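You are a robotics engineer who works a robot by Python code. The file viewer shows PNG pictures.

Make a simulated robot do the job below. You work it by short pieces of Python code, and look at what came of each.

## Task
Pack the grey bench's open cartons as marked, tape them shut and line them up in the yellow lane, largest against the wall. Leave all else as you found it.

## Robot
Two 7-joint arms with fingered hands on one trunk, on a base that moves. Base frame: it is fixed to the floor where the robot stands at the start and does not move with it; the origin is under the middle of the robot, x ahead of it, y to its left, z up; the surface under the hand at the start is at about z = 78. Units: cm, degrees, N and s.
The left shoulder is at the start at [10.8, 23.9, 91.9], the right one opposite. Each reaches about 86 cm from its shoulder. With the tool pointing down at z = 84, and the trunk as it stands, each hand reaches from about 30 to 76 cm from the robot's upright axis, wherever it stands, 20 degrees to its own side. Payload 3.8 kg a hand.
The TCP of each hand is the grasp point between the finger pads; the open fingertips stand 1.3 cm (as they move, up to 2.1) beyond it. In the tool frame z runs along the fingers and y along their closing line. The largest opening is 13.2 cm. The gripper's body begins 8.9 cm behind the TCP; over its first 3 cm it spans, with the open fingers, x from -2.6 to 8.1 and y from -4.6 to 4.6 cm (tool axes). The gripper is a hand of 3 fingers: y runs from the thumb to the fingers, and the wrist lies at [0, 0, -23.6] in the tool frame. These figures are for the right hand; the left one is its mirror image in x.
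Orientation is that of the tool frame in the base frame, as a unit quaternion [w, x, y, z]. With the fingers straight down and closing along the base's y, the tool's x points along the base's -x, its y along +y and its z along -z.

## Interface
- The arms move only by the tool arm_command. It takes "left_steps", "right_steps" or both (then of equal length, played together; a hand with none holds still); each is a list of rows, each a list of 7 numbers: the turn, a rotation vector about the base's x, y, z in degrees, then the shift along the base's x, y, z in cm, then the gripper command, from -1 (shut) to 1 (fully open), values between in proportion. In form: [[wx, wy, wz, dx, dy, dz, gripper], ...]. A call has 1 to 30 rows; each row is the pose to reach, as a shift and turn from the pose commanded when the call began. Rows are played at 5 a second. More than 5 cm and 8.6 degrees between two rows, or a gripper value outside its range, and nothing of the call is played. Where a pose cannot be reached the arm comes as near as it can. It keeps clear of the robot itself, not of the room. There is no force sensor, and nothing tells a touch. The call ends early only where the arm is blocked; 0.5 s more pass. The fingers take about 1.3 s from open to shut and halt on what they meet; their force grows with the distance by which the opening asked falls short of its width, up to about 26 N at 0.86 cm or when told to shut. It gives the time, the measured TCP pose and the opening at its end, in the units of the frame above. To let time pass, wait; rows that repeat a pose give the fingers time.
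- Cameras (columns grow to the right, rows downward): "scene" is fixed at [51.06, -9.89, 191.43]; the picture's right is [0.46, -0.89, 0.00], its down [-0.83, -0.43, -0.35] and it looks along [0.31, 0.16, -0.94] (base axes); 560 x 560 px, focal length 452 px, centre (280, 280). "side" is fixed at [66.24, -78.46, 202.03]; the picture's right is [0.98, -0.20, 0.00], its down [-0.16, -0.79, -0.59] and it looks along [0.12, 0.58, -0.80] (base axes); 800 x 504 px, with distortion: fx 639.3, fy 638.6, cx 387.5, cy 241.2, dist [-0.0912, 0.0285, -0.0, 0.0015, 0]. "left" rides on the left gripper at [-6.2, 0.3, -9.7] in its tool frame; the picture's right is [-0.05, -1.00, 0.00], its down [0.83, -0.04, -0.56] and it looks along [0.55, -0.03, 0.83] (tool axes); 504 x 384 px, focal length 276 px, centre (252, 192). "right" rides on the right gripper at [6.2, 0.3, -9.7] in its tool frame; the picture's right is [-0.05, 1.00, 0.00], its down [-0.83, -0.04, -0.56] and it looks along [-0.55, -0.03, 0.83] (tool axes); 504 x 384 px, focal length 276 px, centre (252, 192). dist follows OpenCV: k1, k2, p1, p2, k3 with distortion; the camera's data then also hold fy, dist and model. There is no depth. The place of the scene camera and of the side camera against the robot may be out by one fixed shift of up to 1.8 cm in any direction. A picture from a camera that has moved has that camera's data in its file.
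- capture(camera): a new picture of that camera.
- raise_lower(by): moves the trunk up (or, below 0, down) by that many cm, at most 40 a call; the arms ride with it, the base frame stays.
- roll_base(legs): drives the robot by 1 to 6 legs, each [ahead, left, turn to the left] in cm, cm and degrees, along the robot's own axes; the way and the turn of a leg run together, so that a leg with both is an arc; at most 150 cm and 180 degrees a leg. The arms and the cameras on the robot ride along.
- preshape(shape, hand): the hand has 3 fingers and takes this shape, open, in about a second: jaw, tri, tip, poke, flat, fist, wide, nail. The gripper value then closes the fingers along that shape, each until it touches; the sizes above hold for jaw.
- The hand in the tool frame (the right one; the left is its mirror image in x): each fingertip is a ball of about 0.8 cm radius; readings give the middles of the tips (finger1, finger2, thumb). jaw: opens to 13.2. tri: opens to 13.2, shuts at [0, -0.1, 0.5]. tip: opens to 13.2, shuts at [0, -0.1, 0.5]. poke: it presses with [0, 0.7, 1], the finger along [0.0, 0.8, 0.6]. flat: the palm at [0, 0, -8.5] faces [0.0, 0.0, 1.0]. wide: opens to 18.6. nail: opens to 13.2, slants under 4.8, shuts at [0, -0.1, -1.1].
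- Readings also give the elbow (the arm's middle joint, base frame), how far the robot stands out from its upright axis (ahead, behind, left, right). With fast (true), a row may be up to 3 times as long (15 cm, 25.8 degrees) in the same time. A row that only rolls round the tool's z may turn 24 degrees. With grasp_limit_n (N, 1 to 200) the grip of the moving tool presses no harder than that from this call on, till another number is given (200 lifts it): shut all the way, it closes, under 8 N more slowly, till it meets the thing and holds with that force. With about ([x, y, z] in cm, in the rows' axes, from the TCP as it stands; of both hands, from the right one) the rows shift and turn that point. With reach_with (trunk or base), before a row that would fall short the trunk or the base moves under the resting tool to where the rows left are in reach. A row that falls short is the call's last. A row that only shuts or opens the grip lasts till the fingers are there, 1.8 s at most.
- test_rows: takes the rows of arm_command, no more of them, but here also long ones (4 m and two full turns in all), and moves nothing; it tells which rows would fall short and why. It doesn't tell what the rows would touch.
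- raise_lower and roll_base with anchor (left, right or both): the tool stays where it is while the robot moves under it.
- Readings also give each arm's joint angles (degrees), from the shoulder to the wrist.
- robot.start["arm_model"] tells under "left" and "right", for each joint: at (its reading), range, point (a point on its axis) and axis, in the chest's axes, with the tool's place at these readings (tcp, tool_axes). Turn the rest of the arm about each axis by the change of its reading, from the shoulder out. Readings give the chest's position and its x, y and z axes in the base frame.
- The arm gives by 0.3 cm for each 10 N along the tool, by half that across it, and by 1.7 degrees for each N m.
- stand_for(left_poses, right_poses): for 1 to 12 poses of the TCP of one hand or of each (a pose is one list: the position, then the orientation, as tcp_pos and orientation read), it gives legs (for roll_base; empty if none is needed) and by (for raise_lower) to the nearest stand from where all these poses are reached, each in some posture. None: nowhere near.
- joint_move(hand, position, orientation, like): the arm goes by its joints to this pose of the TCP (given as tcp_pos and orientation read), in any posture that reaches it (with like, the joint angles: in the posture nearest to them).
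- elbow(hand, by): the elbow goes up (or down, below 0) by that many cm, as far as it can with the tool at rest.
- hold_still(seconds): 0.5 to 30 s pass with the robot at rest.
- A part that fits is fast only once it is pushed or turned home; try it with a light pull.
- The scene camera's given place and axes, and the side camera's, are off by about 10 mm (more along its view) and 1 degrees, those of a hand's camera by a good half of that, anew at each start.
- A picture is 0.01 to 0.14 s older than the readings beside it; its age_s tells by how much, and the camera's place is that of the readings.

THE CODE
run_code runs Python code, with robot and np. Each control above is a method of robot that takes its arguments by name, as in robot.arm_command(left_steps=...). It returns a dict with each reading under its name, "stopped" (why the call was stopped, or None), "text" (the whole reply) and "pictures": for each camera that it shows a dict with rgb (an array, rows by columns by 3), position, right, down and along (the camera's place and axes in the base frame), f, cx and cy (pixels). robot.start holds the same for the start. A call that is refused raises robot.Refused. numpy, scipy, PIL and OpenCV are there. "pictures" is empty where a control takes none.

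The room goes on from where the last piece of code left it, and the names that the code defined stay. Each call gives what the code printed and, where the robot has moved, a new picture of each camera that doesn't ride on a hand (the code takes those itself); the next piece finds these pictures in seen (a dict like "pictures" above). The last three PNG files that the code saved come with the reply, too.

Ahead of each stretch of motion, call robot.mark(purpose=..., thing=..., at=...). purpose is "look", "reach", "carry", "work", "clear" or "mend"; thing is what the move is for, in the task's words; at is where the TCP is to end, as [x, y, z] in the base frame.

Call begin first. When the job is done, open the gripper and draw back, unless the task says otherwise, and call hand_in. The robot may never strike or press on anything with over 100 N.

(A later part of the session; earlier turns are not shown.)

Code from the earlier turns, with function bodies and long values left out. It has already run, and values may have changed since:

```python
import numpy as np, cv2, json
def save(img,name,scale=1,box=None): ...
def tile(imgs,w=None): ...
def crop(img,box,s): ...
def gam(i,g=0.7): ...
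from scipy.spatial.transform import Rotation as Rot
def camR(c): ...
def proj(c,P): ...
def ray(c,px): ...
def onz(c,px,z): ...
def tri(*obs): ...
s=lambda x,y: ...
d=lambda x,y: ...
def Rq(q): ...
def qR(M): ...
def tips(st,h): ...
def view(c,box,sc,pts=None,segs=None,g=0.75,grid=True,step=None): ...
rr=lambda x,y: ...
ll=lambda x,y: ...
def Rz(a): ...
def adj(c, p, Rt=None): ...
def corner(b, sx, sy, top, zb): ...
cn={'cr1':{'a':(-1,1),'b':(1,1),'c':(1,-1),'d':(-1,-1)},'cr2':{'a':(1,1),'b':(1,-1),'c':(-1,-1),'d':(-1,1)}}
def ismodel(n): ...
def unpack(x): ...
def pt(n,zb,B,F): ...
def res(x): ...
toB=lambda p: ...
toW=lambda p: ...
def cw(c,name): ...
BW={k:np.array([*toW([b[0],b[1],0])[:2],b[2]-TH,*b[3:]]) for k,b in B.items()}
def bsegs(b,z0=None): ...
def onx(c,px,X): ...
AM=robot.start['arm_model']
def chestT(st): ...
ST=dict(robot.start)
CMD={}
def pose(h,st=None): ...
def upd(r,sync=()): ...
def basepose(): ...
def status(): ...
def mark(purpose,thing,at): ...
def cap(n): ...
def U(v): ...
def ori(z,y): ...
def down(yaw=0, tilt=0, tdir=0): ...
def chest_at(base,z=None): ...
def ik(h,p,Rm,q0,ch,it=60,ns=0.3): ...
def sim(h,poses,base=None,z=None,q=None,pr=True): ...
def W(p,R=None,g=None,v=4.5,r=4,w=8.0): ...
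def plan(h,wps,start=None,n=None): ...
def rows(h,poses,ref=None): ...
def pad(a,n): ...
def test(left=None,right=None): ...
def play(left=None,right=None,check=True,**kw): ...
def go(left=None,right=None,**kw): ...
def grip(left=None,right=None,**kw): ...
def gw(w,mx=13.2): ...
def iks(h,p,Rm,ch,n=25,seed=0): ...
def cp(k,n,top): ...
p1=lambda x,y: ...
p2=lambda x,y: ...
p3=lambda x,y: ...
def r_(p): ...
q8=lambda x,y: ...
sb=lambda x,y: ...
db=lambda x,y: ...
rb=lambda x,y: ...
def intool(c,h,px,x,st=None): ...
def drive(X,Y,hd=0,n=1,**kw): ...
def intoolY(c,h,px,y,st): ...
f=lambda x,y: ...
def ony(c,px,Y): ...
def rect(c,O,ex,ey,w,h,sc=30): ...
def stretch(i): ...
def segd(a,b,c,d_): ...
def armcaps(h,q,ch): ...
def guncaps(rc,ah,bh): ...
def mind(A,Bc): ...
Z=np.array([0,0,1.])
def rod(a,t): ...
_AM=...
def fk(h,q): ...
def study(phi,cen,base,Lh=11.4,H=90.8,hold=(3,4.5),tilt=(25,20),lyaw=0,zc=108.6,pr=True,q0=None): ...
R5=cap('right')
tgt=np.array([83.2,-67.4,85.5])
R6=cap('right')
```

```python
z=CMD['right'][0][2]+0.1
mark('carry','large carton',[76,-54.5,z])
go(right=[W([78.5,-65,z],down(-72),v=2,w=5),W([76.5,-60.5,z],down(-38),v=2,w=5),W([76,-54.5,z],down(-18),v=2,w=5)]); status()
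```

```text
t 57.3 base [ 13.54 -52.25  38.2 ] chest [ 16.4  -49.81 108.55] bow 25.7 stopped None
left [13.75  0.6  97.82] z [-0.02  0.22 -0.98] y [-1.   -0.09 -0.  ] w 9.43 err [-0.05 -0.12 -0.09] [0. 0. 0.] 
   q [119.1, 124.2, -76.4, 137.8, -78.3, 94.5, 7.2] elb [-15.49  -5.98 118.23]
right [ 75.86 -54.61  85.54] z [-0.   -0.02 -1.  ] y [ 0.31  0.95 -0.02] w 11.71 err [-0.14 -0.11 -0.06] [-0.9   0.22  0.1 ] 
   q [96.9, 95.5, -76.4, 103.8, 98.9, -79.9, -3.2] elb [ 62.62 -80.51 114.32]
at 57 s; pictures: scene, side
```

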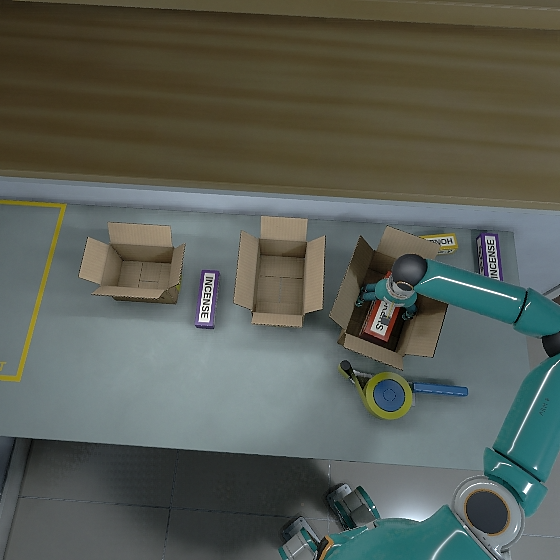

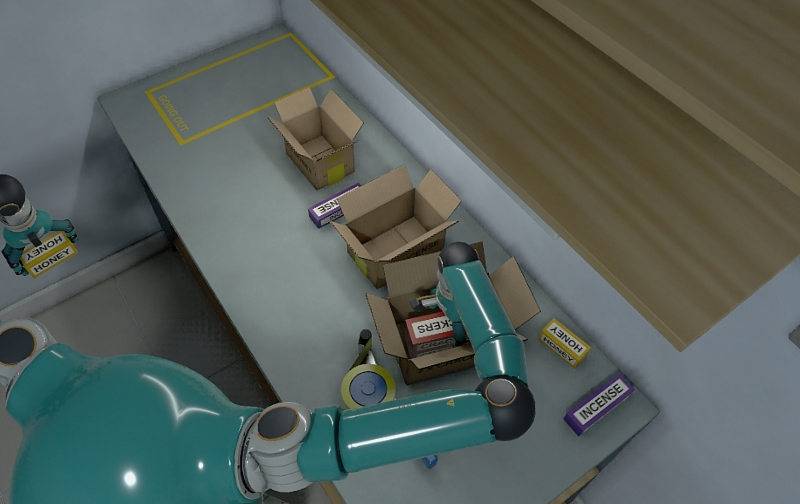

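```python
S3=cw(seen['scene'],'scene');D3=cw(seen['side'],'side')
BW['ho2']=np.array([96.5,-69.6,99,10.0,4.45,3.54]); cn['ho2']=cn['ho']
sg2=bsegs(BW['ho2'])+bsegs(BW['in2'])
save(tile([view(S3,(410,220,520,290),8,segs=sg2),view(D3,(530,305,645,440),7,segs=sg2)]),'a.png')
save(tile([view(S3,(410,220,520,290),8),view(D3,(530,305,645,440),7)]),'b.png')
```

```text
at 57 s; pictures: a.png, b.png
```

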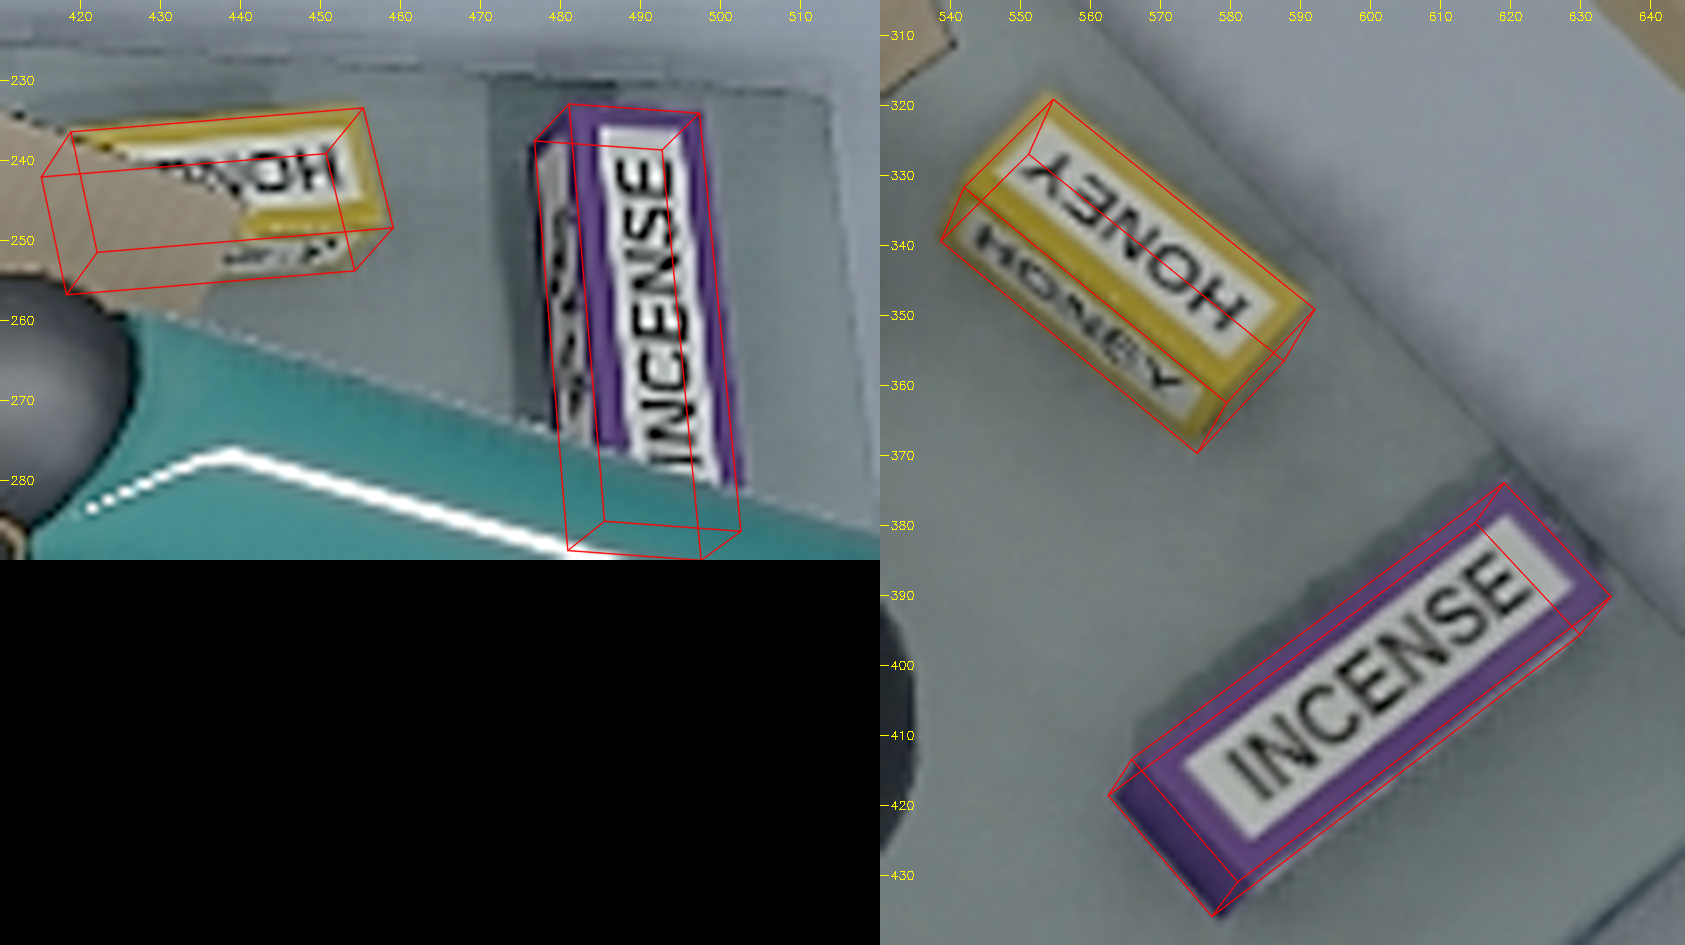

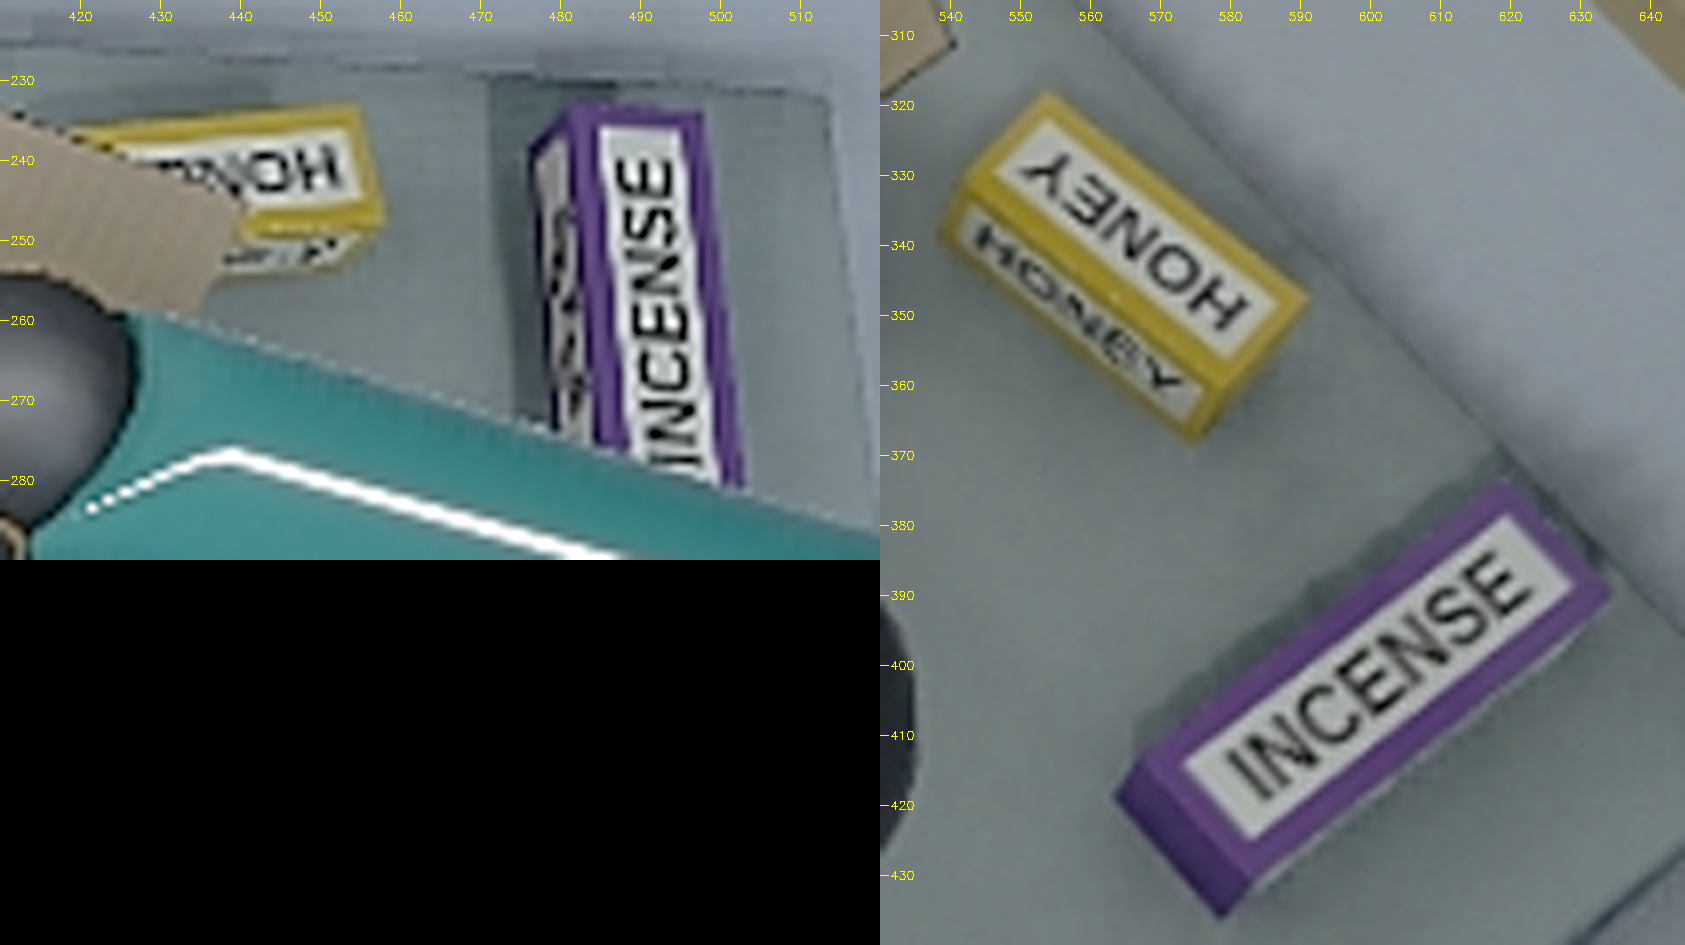

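```python
BW['ho2'][1]=-69.35; BW['in2'][:2]=[92.95,-83.65]
p=CMD['right'][0].copy()
mark('clear','large carton',[p[0],p[1],98])
grip(right=gw(7.0))
g2=np.array([88.4,-83.6,80.4]); Rg=down(-0.6,16,0)
mark('reach','incense',g2)
go(right=[W([p[0],p[1],98.7],v=3.5,r=3),W([86,-80,98.7],Rg,gw(7.5),r=5),W(g2+[0,0,6],v=4),W(g2,v=2)])
grip(right=-1); status(); print(ST['right_fingertips'])
R7=cap('right'); save(view(R7,(0,0,504,384),2.5,segs=bsegs(BW['in2'])),'a.png'); ST7=dict(ST)
```

```text
t 64.4 base [ 13.54 -52.25  38.2 ] chest [ 16.4  -49.83 108.54] bow 25.5 stopped None
left [13.75  0.6  97.81] z [-0.02  0.22 -0.98] y [-1.   -0.09 -0.  ] w 9.43 err [-0.05 -0.12 -0.1 ] [0. 0. 0.] 
   q [118.9, 124.1, -76.7, 137.8, -78.5, 94.2, 7.2] elb [-15.75  -6.24 118.45]
right [ 88.44 -83.4   80.47] z [ 0.27 -0.   -0.96] y [ 0.01  1.   -0.  ] w 4.08 err [0.04 0.2  0.07] [-0.22  0.07 -0.01] 
   q [87.6, 114.2, -99.7, 81.7, 111.0, -43.9, -68.3] elb [ 56.24 -88.4  117.24]
[[1.2, 2.79, 0.45], [-1.14, 2.82, 0.5], [-0.02, -2.9, 0.33]]
at 64 s; pictures: scene, side, a.png
```

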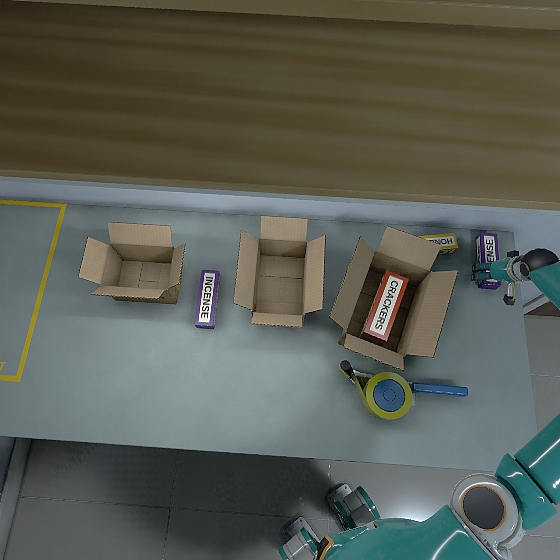

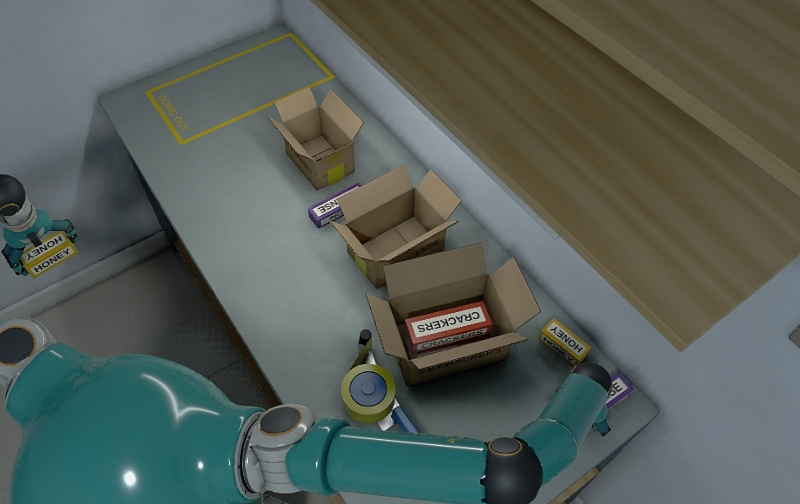

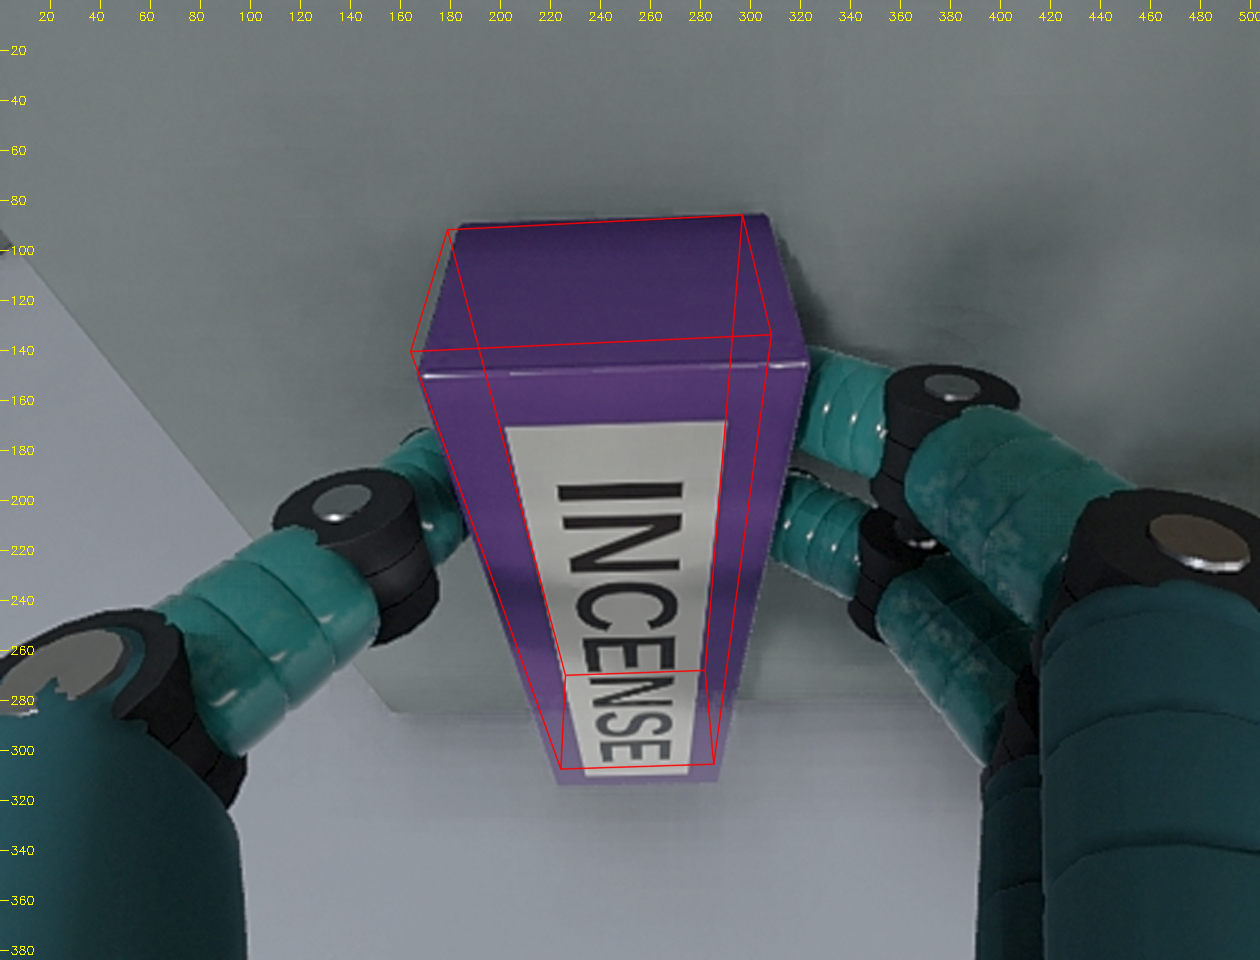

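```python
print(intool(R7,'right',(1200/2.5,543/2.5),2.2),intool(R7,'right',(65/2.5,665/2.5),1.1),intool(R7,'right',(190/2.5,690/2.5),1.1))
mark('carry','incense',[78,-28.2,96])
go(right=[W(g2+[0,0,5],v=3),W([86,-82,99.3],r=4),W([78.5,-40,99.8],down(0,14,0),r=5),W([78,-28.2,99.5],down(0,8,0),r=3),W([78,-28.2,94],down(0,1,0),v=2.5)]); status()
R8=cap('right'); save(view(R8,(0,0,504,384),2.5,segs=bsegs(BW['md'])),'a.png')
```

```text
[ 2.2   4.94 -4.8 ] [ 1.1  -5.24 -4.63] [ 1.1  -3.82 -4.99]
t 69.6 base [ 13.54 -52.25  38.2 ] chest [ 16.41 -49.95 108.37] bow 25.8 stopped None
left [13.75  0.61 97.81] z [-0.02  0.22 -0.98] y [-1.   -0.09 -0.  ] w 9.43 err [-0.05 -0.11 -0.1 ] [0. 0. 0.] 
   q [119.3, 124.3, -76.2, 137.7, -78.1, 94.7, 7.1] elb [-15.57  -5.85 118.  ]
right [ 77.99 -28.26  94.19] z [ 0.02 -0.   -1.  ] y [-0.  1. -0.] w 4.06 err [-0.01 -0.06  0.19] [-0.03 -0.28  0.14] 
   q [114.8, 49.9, -69.9, 56.6, 91.0, -98.3, -19.5] elb [ 64.93 -54.9  113.34]
at 70 s; pictures: scene, side, a.png
```

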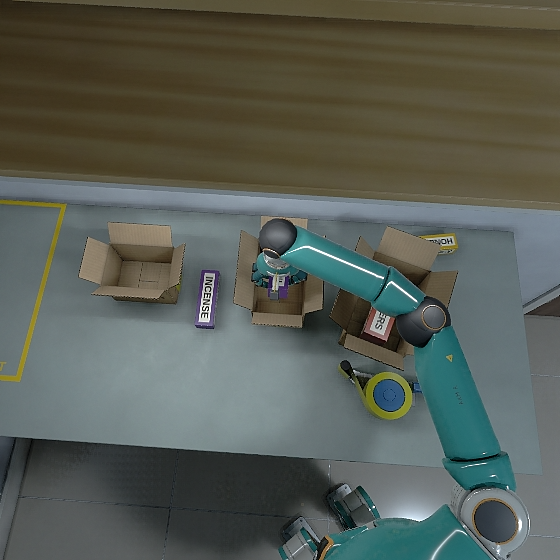

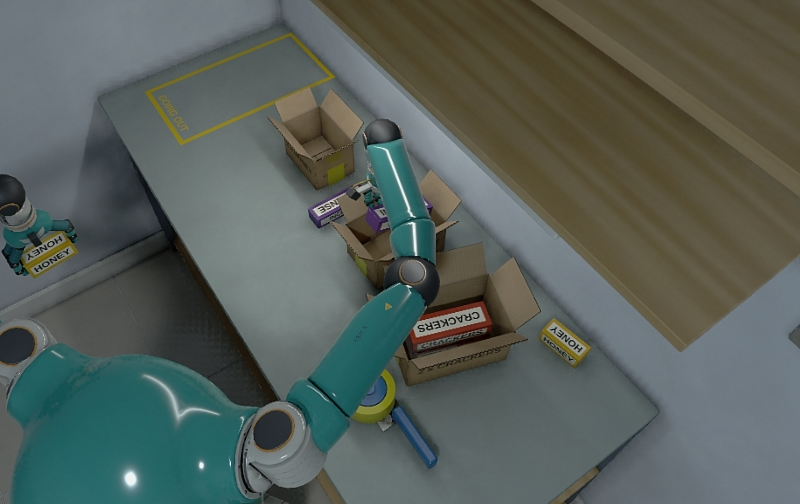

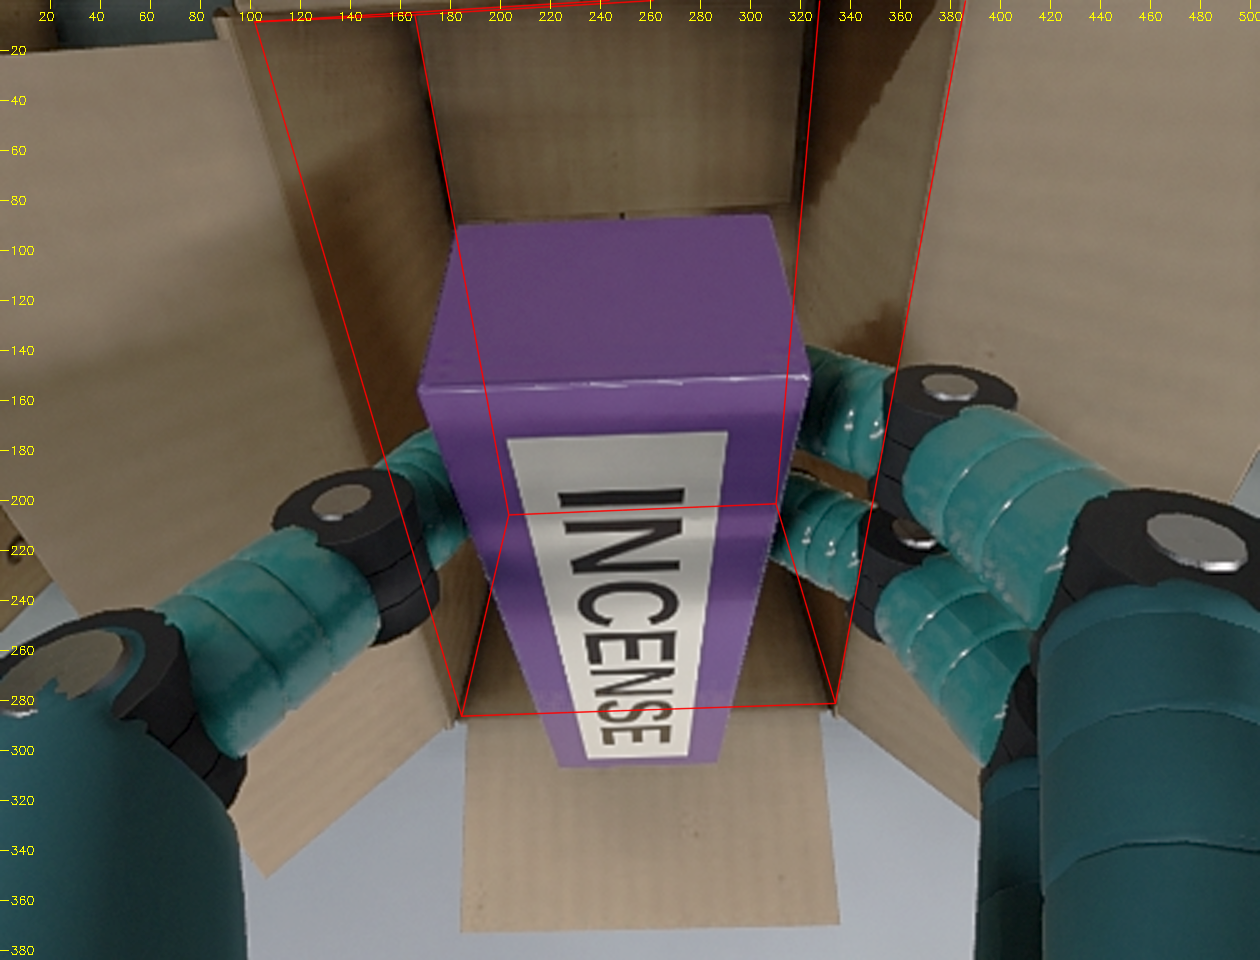

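```python
mark('carry','incense',[78,-28.3,84.5])
go(right=[W([78,-28.25,88],v=3),W([78,-28.25,84.55],v=1.4)])
grip(right=gw(5.8))
R9=cap('right')
mark('look','small carton',[36,2,99])
go(right=[W([78,-28.25,98.5],v=3.5)],left=[W([36,2,99],down(175,5,0))]); status()
L11=cap('left'); R10=cap('right')
save(tile([view(L11,(0,0,504,384),1.8),view(R10,(0,0,504,384),1.8)]),'a.png')
save(stretch(rect(L11,[75.6,15.5,90],[0,-1,0],[0,0,-1],17.5,12,40)),'b.png')
```

```text
t 80.5 base [ 13.54 -52.25  38.2 ] chest [ 16.35 -50.01 108.6 ] bow 25.7 stopped None
left [35.92  2.02 99.03] z [ 0.08 -0.   -1.  ] y [-0.08 -1.   -0.01] w 9.37 err [-0.08  0.02  0.03] [-0.05  0.16  0.15] 
   q [119.8, 85.3, -77.1, 101.7, -73.2, 91.4, 91.3] elb [  3.99   2.34 118.57]
right [ 78.04 -28.02  98.58] z [ 0.02 -0.   -1.  ] y [-0.  1. -0.] w 5.82 err [0.04 0.23 0.08] [-0.1  -0.03  0.14] 
   q [118.9, 48.3, -68.7, 51.3, 91.0, -102.9, -22.0] elb [ 63.95 -54.02 115.18]
at 80 s; pictures: scene, side, a.png, b.png
```

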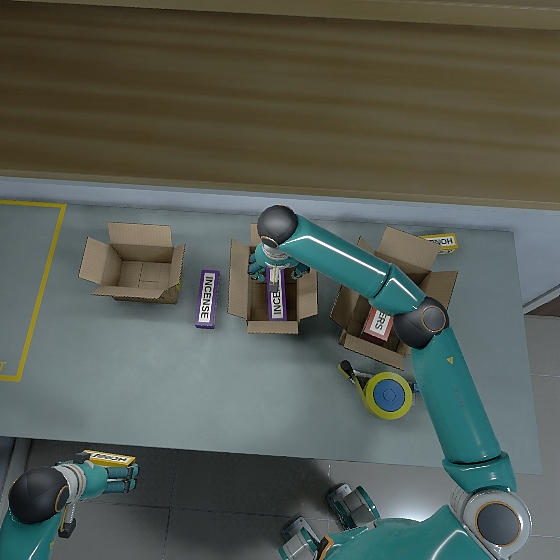

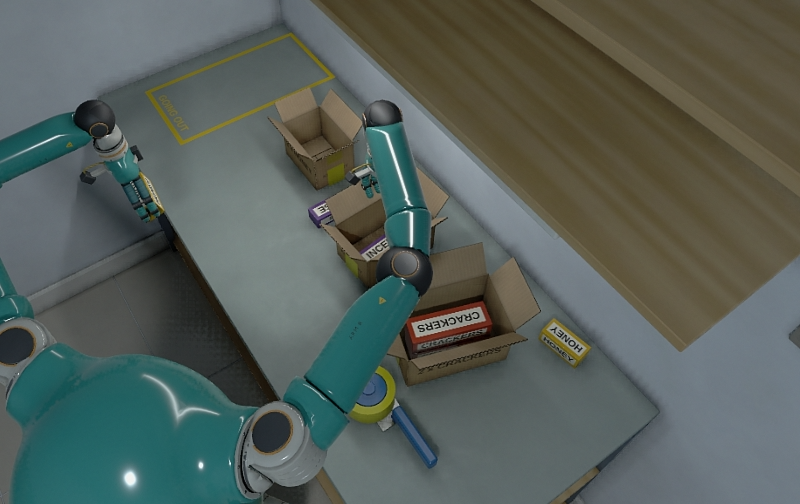

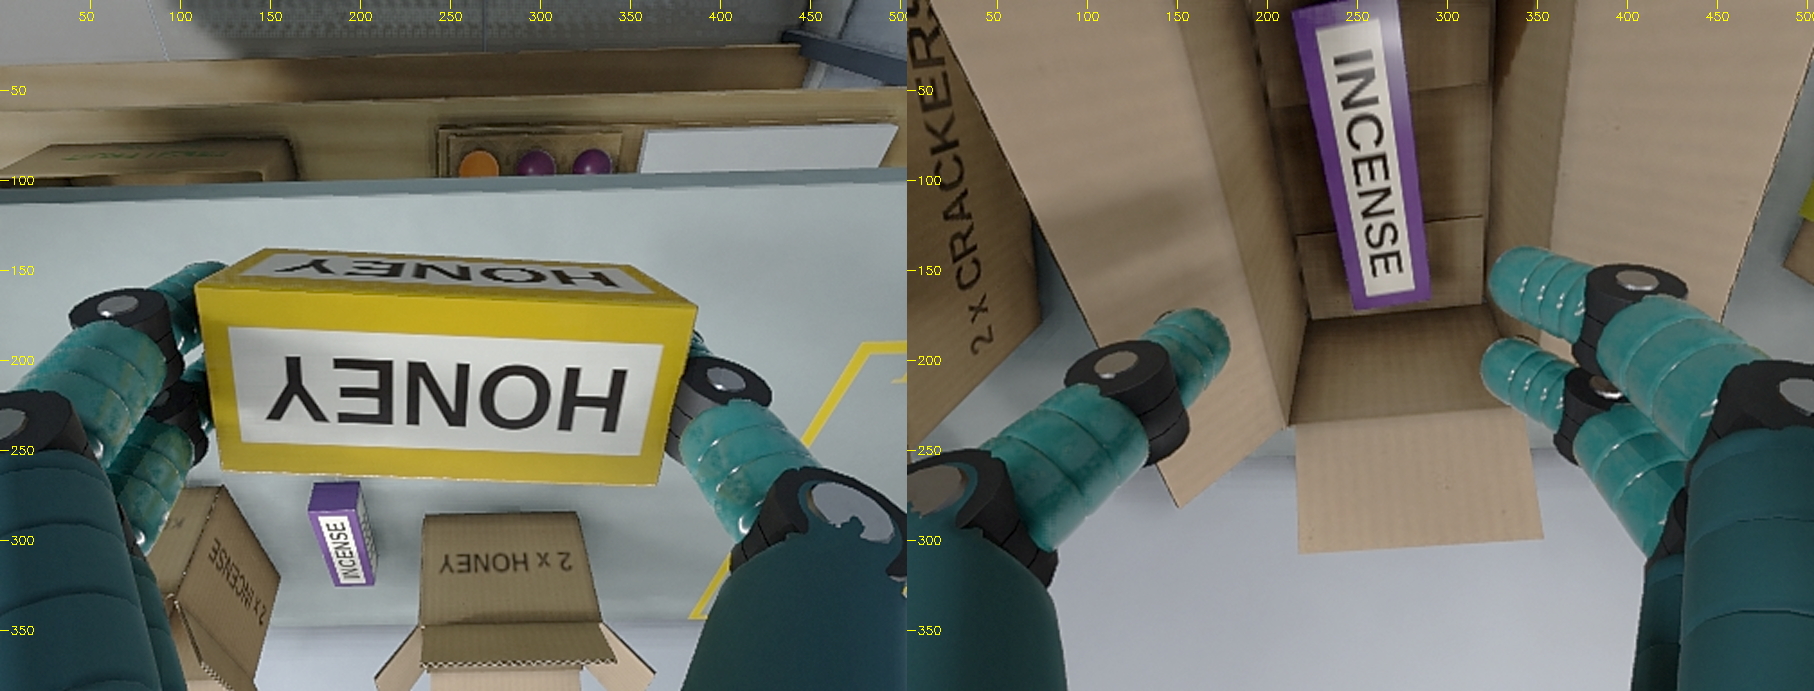

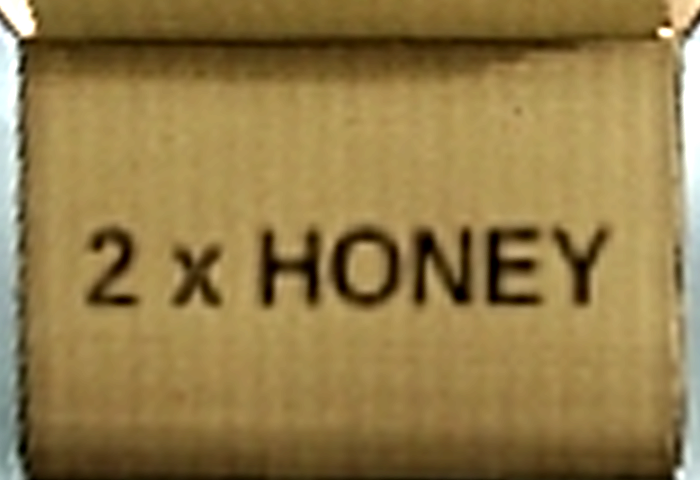

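```python
S4=cw(seen['scene'],'scene');D4=cw(seen['side'],'side')
save(tile([view(R9,(0,0,504,384),1.8,segs=bsegs(BW['md'])),view(R10,(0,0,504,384),1.8,segs=bsegs(BW['md']))]),'a.png')
print([onz(R10,((x-907)/1.8,y/1.8),89.1) for x,y in[(1291,424),(1520,408)]],[onz(R10,((x-907)/1.8,y/1.8),81.95) for x,y in[(1353,309),(1431,301),(1292,8)]])
save(view(S3,(200,200,480,380),5),'b.png')
```

```text
[array([ 89.17, -31.92,  89.1 ]), array([ 88.64, -20.47,  89.1 ])] [array([ 86.72, -28.73,  81.95]), array([ 86.4 , -24.1 ,  81.95]), array([ 71.76, -30.5 ,  81.95])]
at 80 s; pictures: a.png, b.png
```

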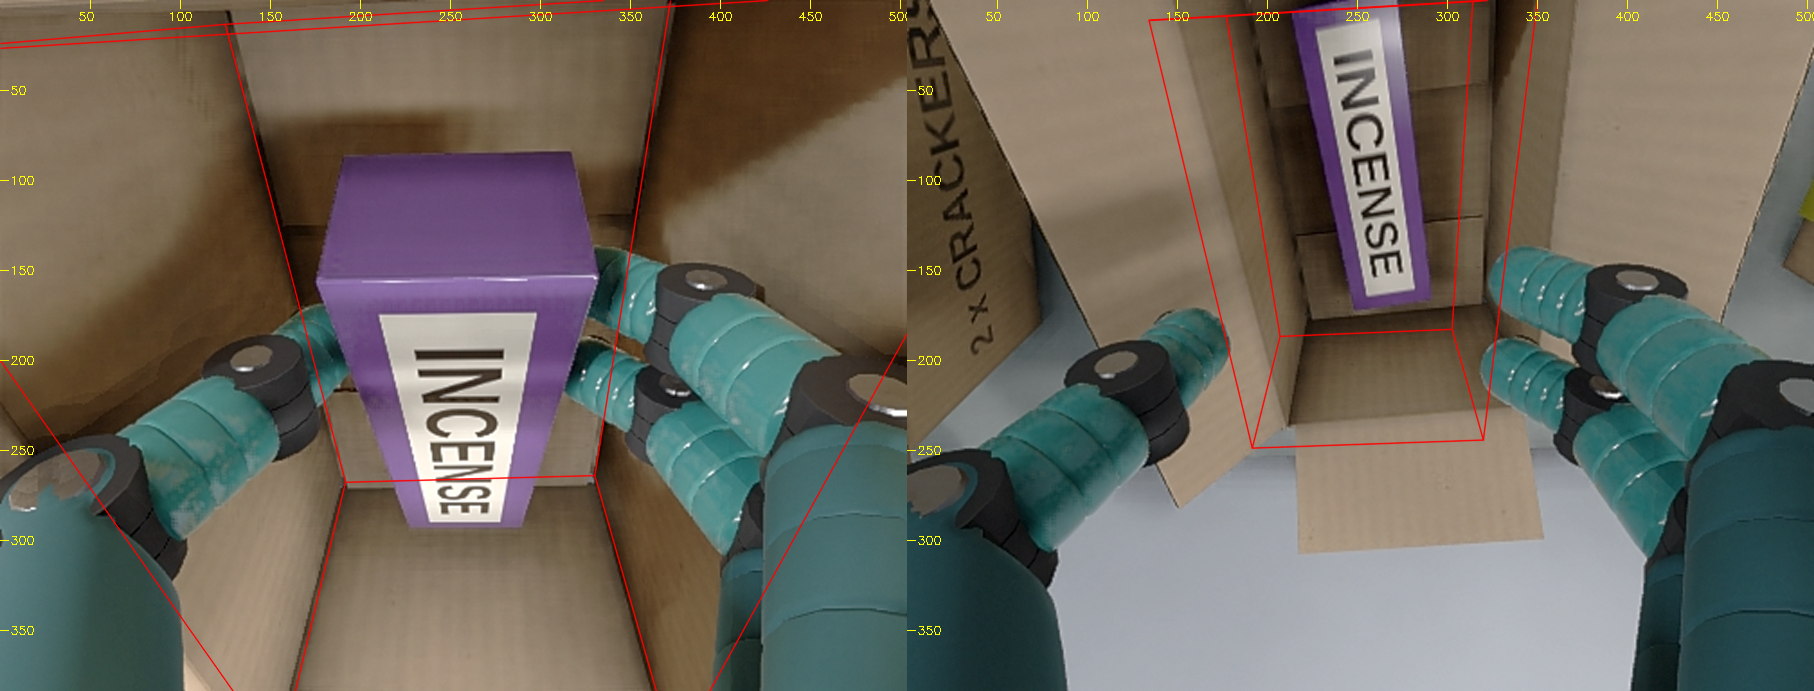

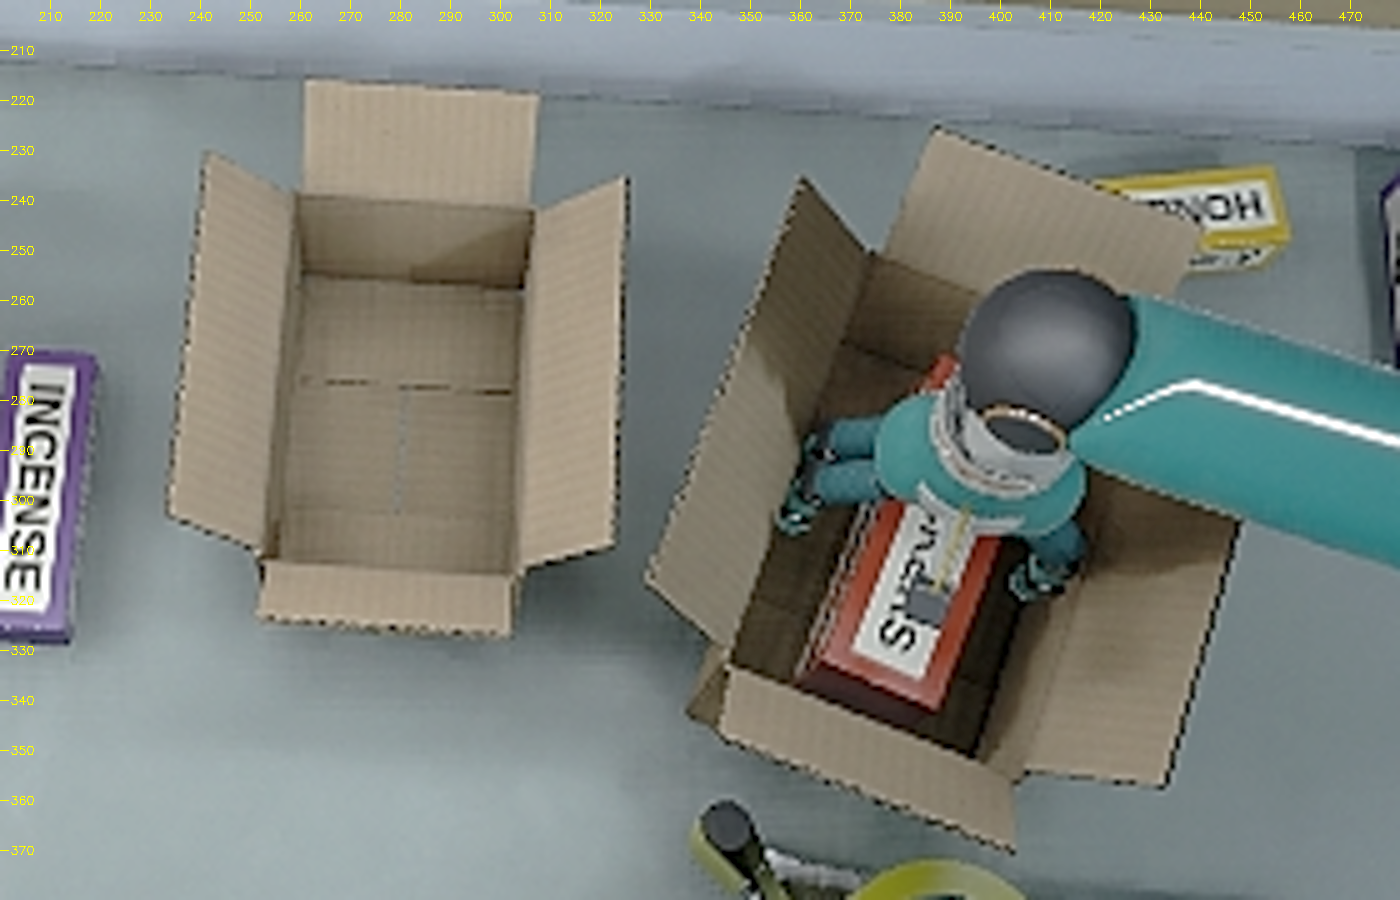

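```python
print('flap corners',onz(S4,(439.5,246),95.6),onz(S4,(387,226),95.6),onz(S4,(457,272),95.9),onz(S4,(433,357),95.9))
h2=np.array([96.5,-69.35,80.5]); Rh2=down(9,10,9)
mark('reach','honey',h2)
go(right=[W([88,-50,99.2],down(4,8,4),gw(10),r=8),W([96.5,-69.35,98.6],Rh2,gw(12.6),r=3),W(h2+[0,0,7],v=3.5)]); status()
R11=cap('right'); save(view(R11,(0,0,504,384),2,segs=bsegs(BW['ho2'])),'a.png')
```

```text
flap corners [ 88.64 -64.74  95.6 ] [ 93.04 -52.61  95.6 ] [ 82.23 -68.24  95.9 ] [ 62.37 -61.81  95.9 ]
t 83.9 base [ 13.54 -52.25  38.2 ] chest [ 16.27 -49.85 108.67] bow 25.5 stopped None
left [35.9   2.03 99.02] z [ 0.08 -0.   -1.  ] y [-0.09 -1.   -0.  ] w 9.37 err [-0.1   0.03  0.02] [-0.15  0.19 -0.09] 
   q [119.4, 85.3, -77.3, 101.8, -73.3, 91.0, 91.1] elb [  4.15   2.55 118.87]
right [ 96.62 -69.46  87.6 ] z [ 0.17  0.03 -0.98] y [-0.16  0.99  0.  ] w 12.73 err [ 0.12 -0.11  0.1 ] [ 0.18 -0.06  0.15] 
   q [88.3, 90.1, -68.5, 52.9, 99.1, -76.8, -75.9] elb [ 63.87 -78.86 112.21]
at 84 s; pictures: scene, side, a.png
```

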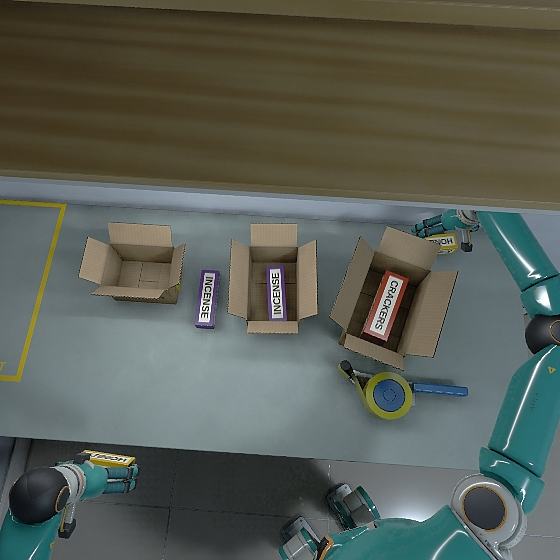

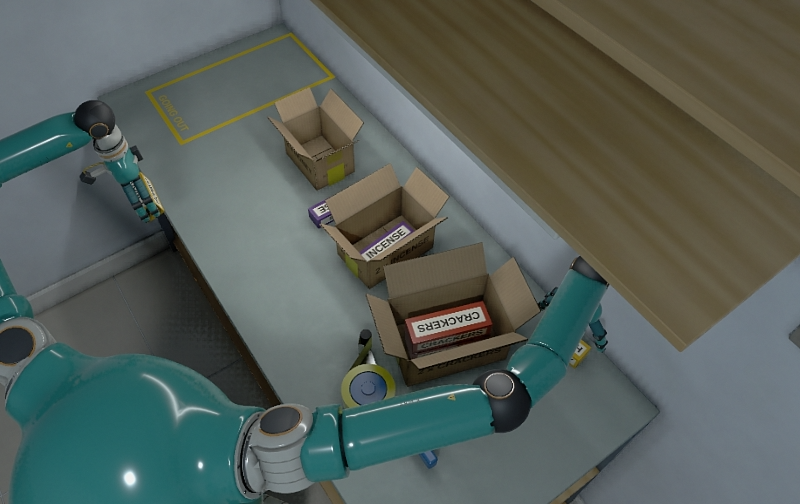

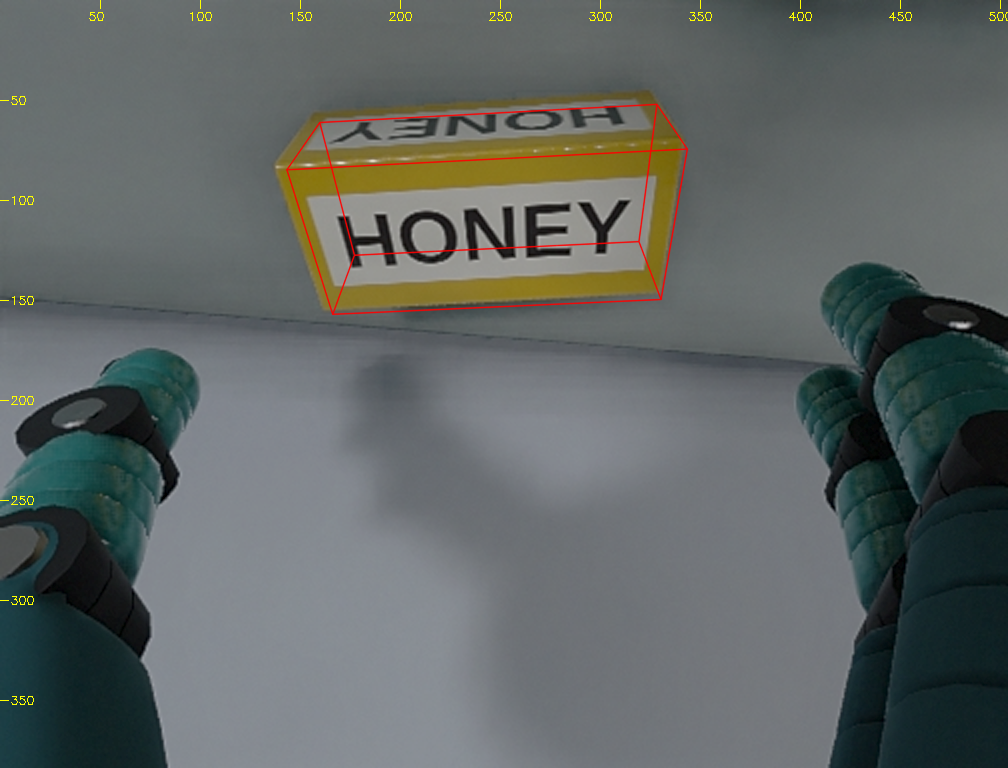

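```python
h2=np.array([96.15,-69.35,80.45])
go(right=[W(h2,v=2.2)]); grip(right=-1); print(ST['right_width'],ST['right_fingertips'])
mark('carry','honey',[58,-50,99])
go(right=[W(h2+[0,0,8],v=3),W([95.5,-69.5,99.7],r=3),W([80,-62,100],r=6),W([58,-50,100],down(40,10,40))],left=[W([37,-3,99],down(45,13,45))])
mark('carry','honey',[58,24,99])
drive(13,-3,4,n=2); status()
```

```text
9.37 [[1.15, 5.15, 0.51], [-1.22, 5.22, 0.51], [0.0, -6.21, 0.43]]
t 96.1 base [12.23 -2.87  4.3 ] chest [ 15.98  -2.55 108.66] bow 25.5 stopped None
left [59.05 25.03 99.12] z [ 0.22  0.05 -0.97] y [-0.2   0.98  0.01] w 9.43 err [0. 0. 0.] [0. 0. 0.] 
   q [117.4, 83.6, -70.5, 117.4, -83.0, 90.9, -21.5] elb [ 35.56  47.32 118.44]
right [ 50.16 -25.74 100.24] z [ 0.17  0.02 -0.99] y [-0.11  0.99 -0.  ] w 9.17 err [0. 0. 0.] [0. 0. 0.] 
   q [110.3, 99.2, -54.1, 138.4, 111.0, -92.7, -23.2] elb [ 35.56 -53.46 118.87]
at 96 s; pictures: scene, side
```

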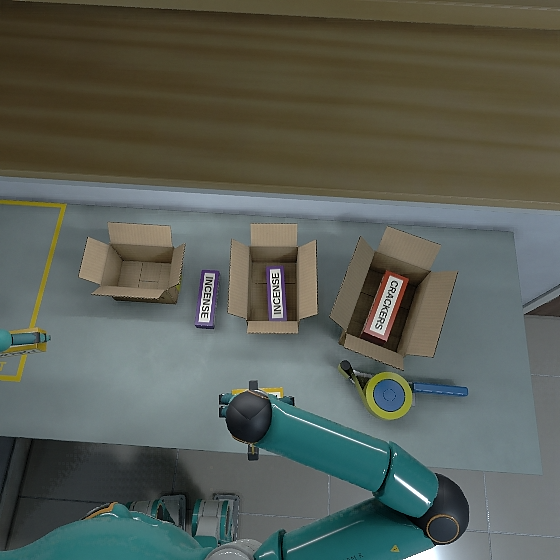

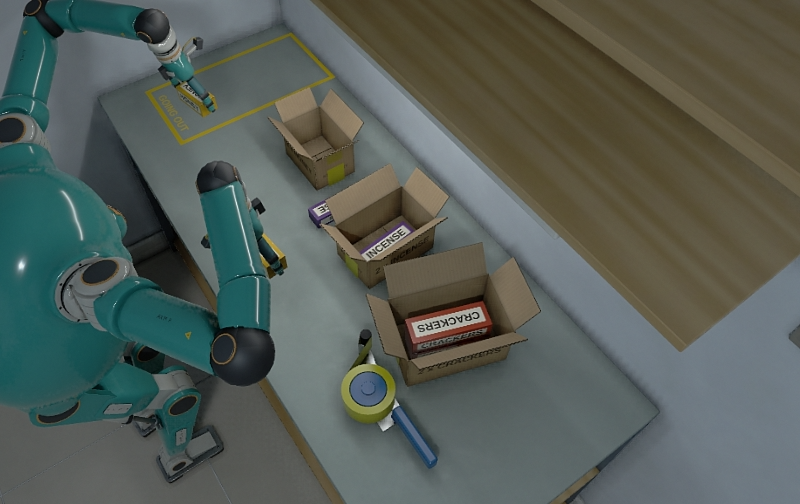

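```python
mark('carry','honey',[82.2,6.9,92])
Rs=down(0.6,13,0.6)
go(left=[W([80,8.5,97.5],down(0.6,17,0.6),r=4),W([82.2,6.9,92],Rs,v=3)]); status()
L12=cap('left'); save(view(L12,(0,0,504,384),2.5,segs=bsegs(BW['sm'])),'a.png')
```

```text
t 98.4 base [12.23 -2.84  4.3 ] chest [ 15.86  -2.47 108.44] bow 25.7 stopped None
left [82.09  7.07 91.9 ] z [ 0.23  0.   -0.97] y [-0.01  1.    0.  ] w 9.43 err [-0.11  0.17 -0.1 ] [ 0.04 -0.04  0.05] 
   q [120.0, 28.6, -76.7, 42.9, -92.7, 83.3, -53.0] elb [ 51.06  22.15 112.49]
right [ 50.22 -25.7  100.25] z [ 0.17  0.01 -0.98] y [-0.11  0.99 -0.  ] w 9.17 err [0.06 0.04 0.01] [-0.13 -0.1  -0.01] 
   q [110.7, 99.2, -53.8, 138.2, 111.3, -93.0, -23.2] elb [ 35.46 -53.52 118.4 ]
at 98 s; pictures: scene, side, a.png
```

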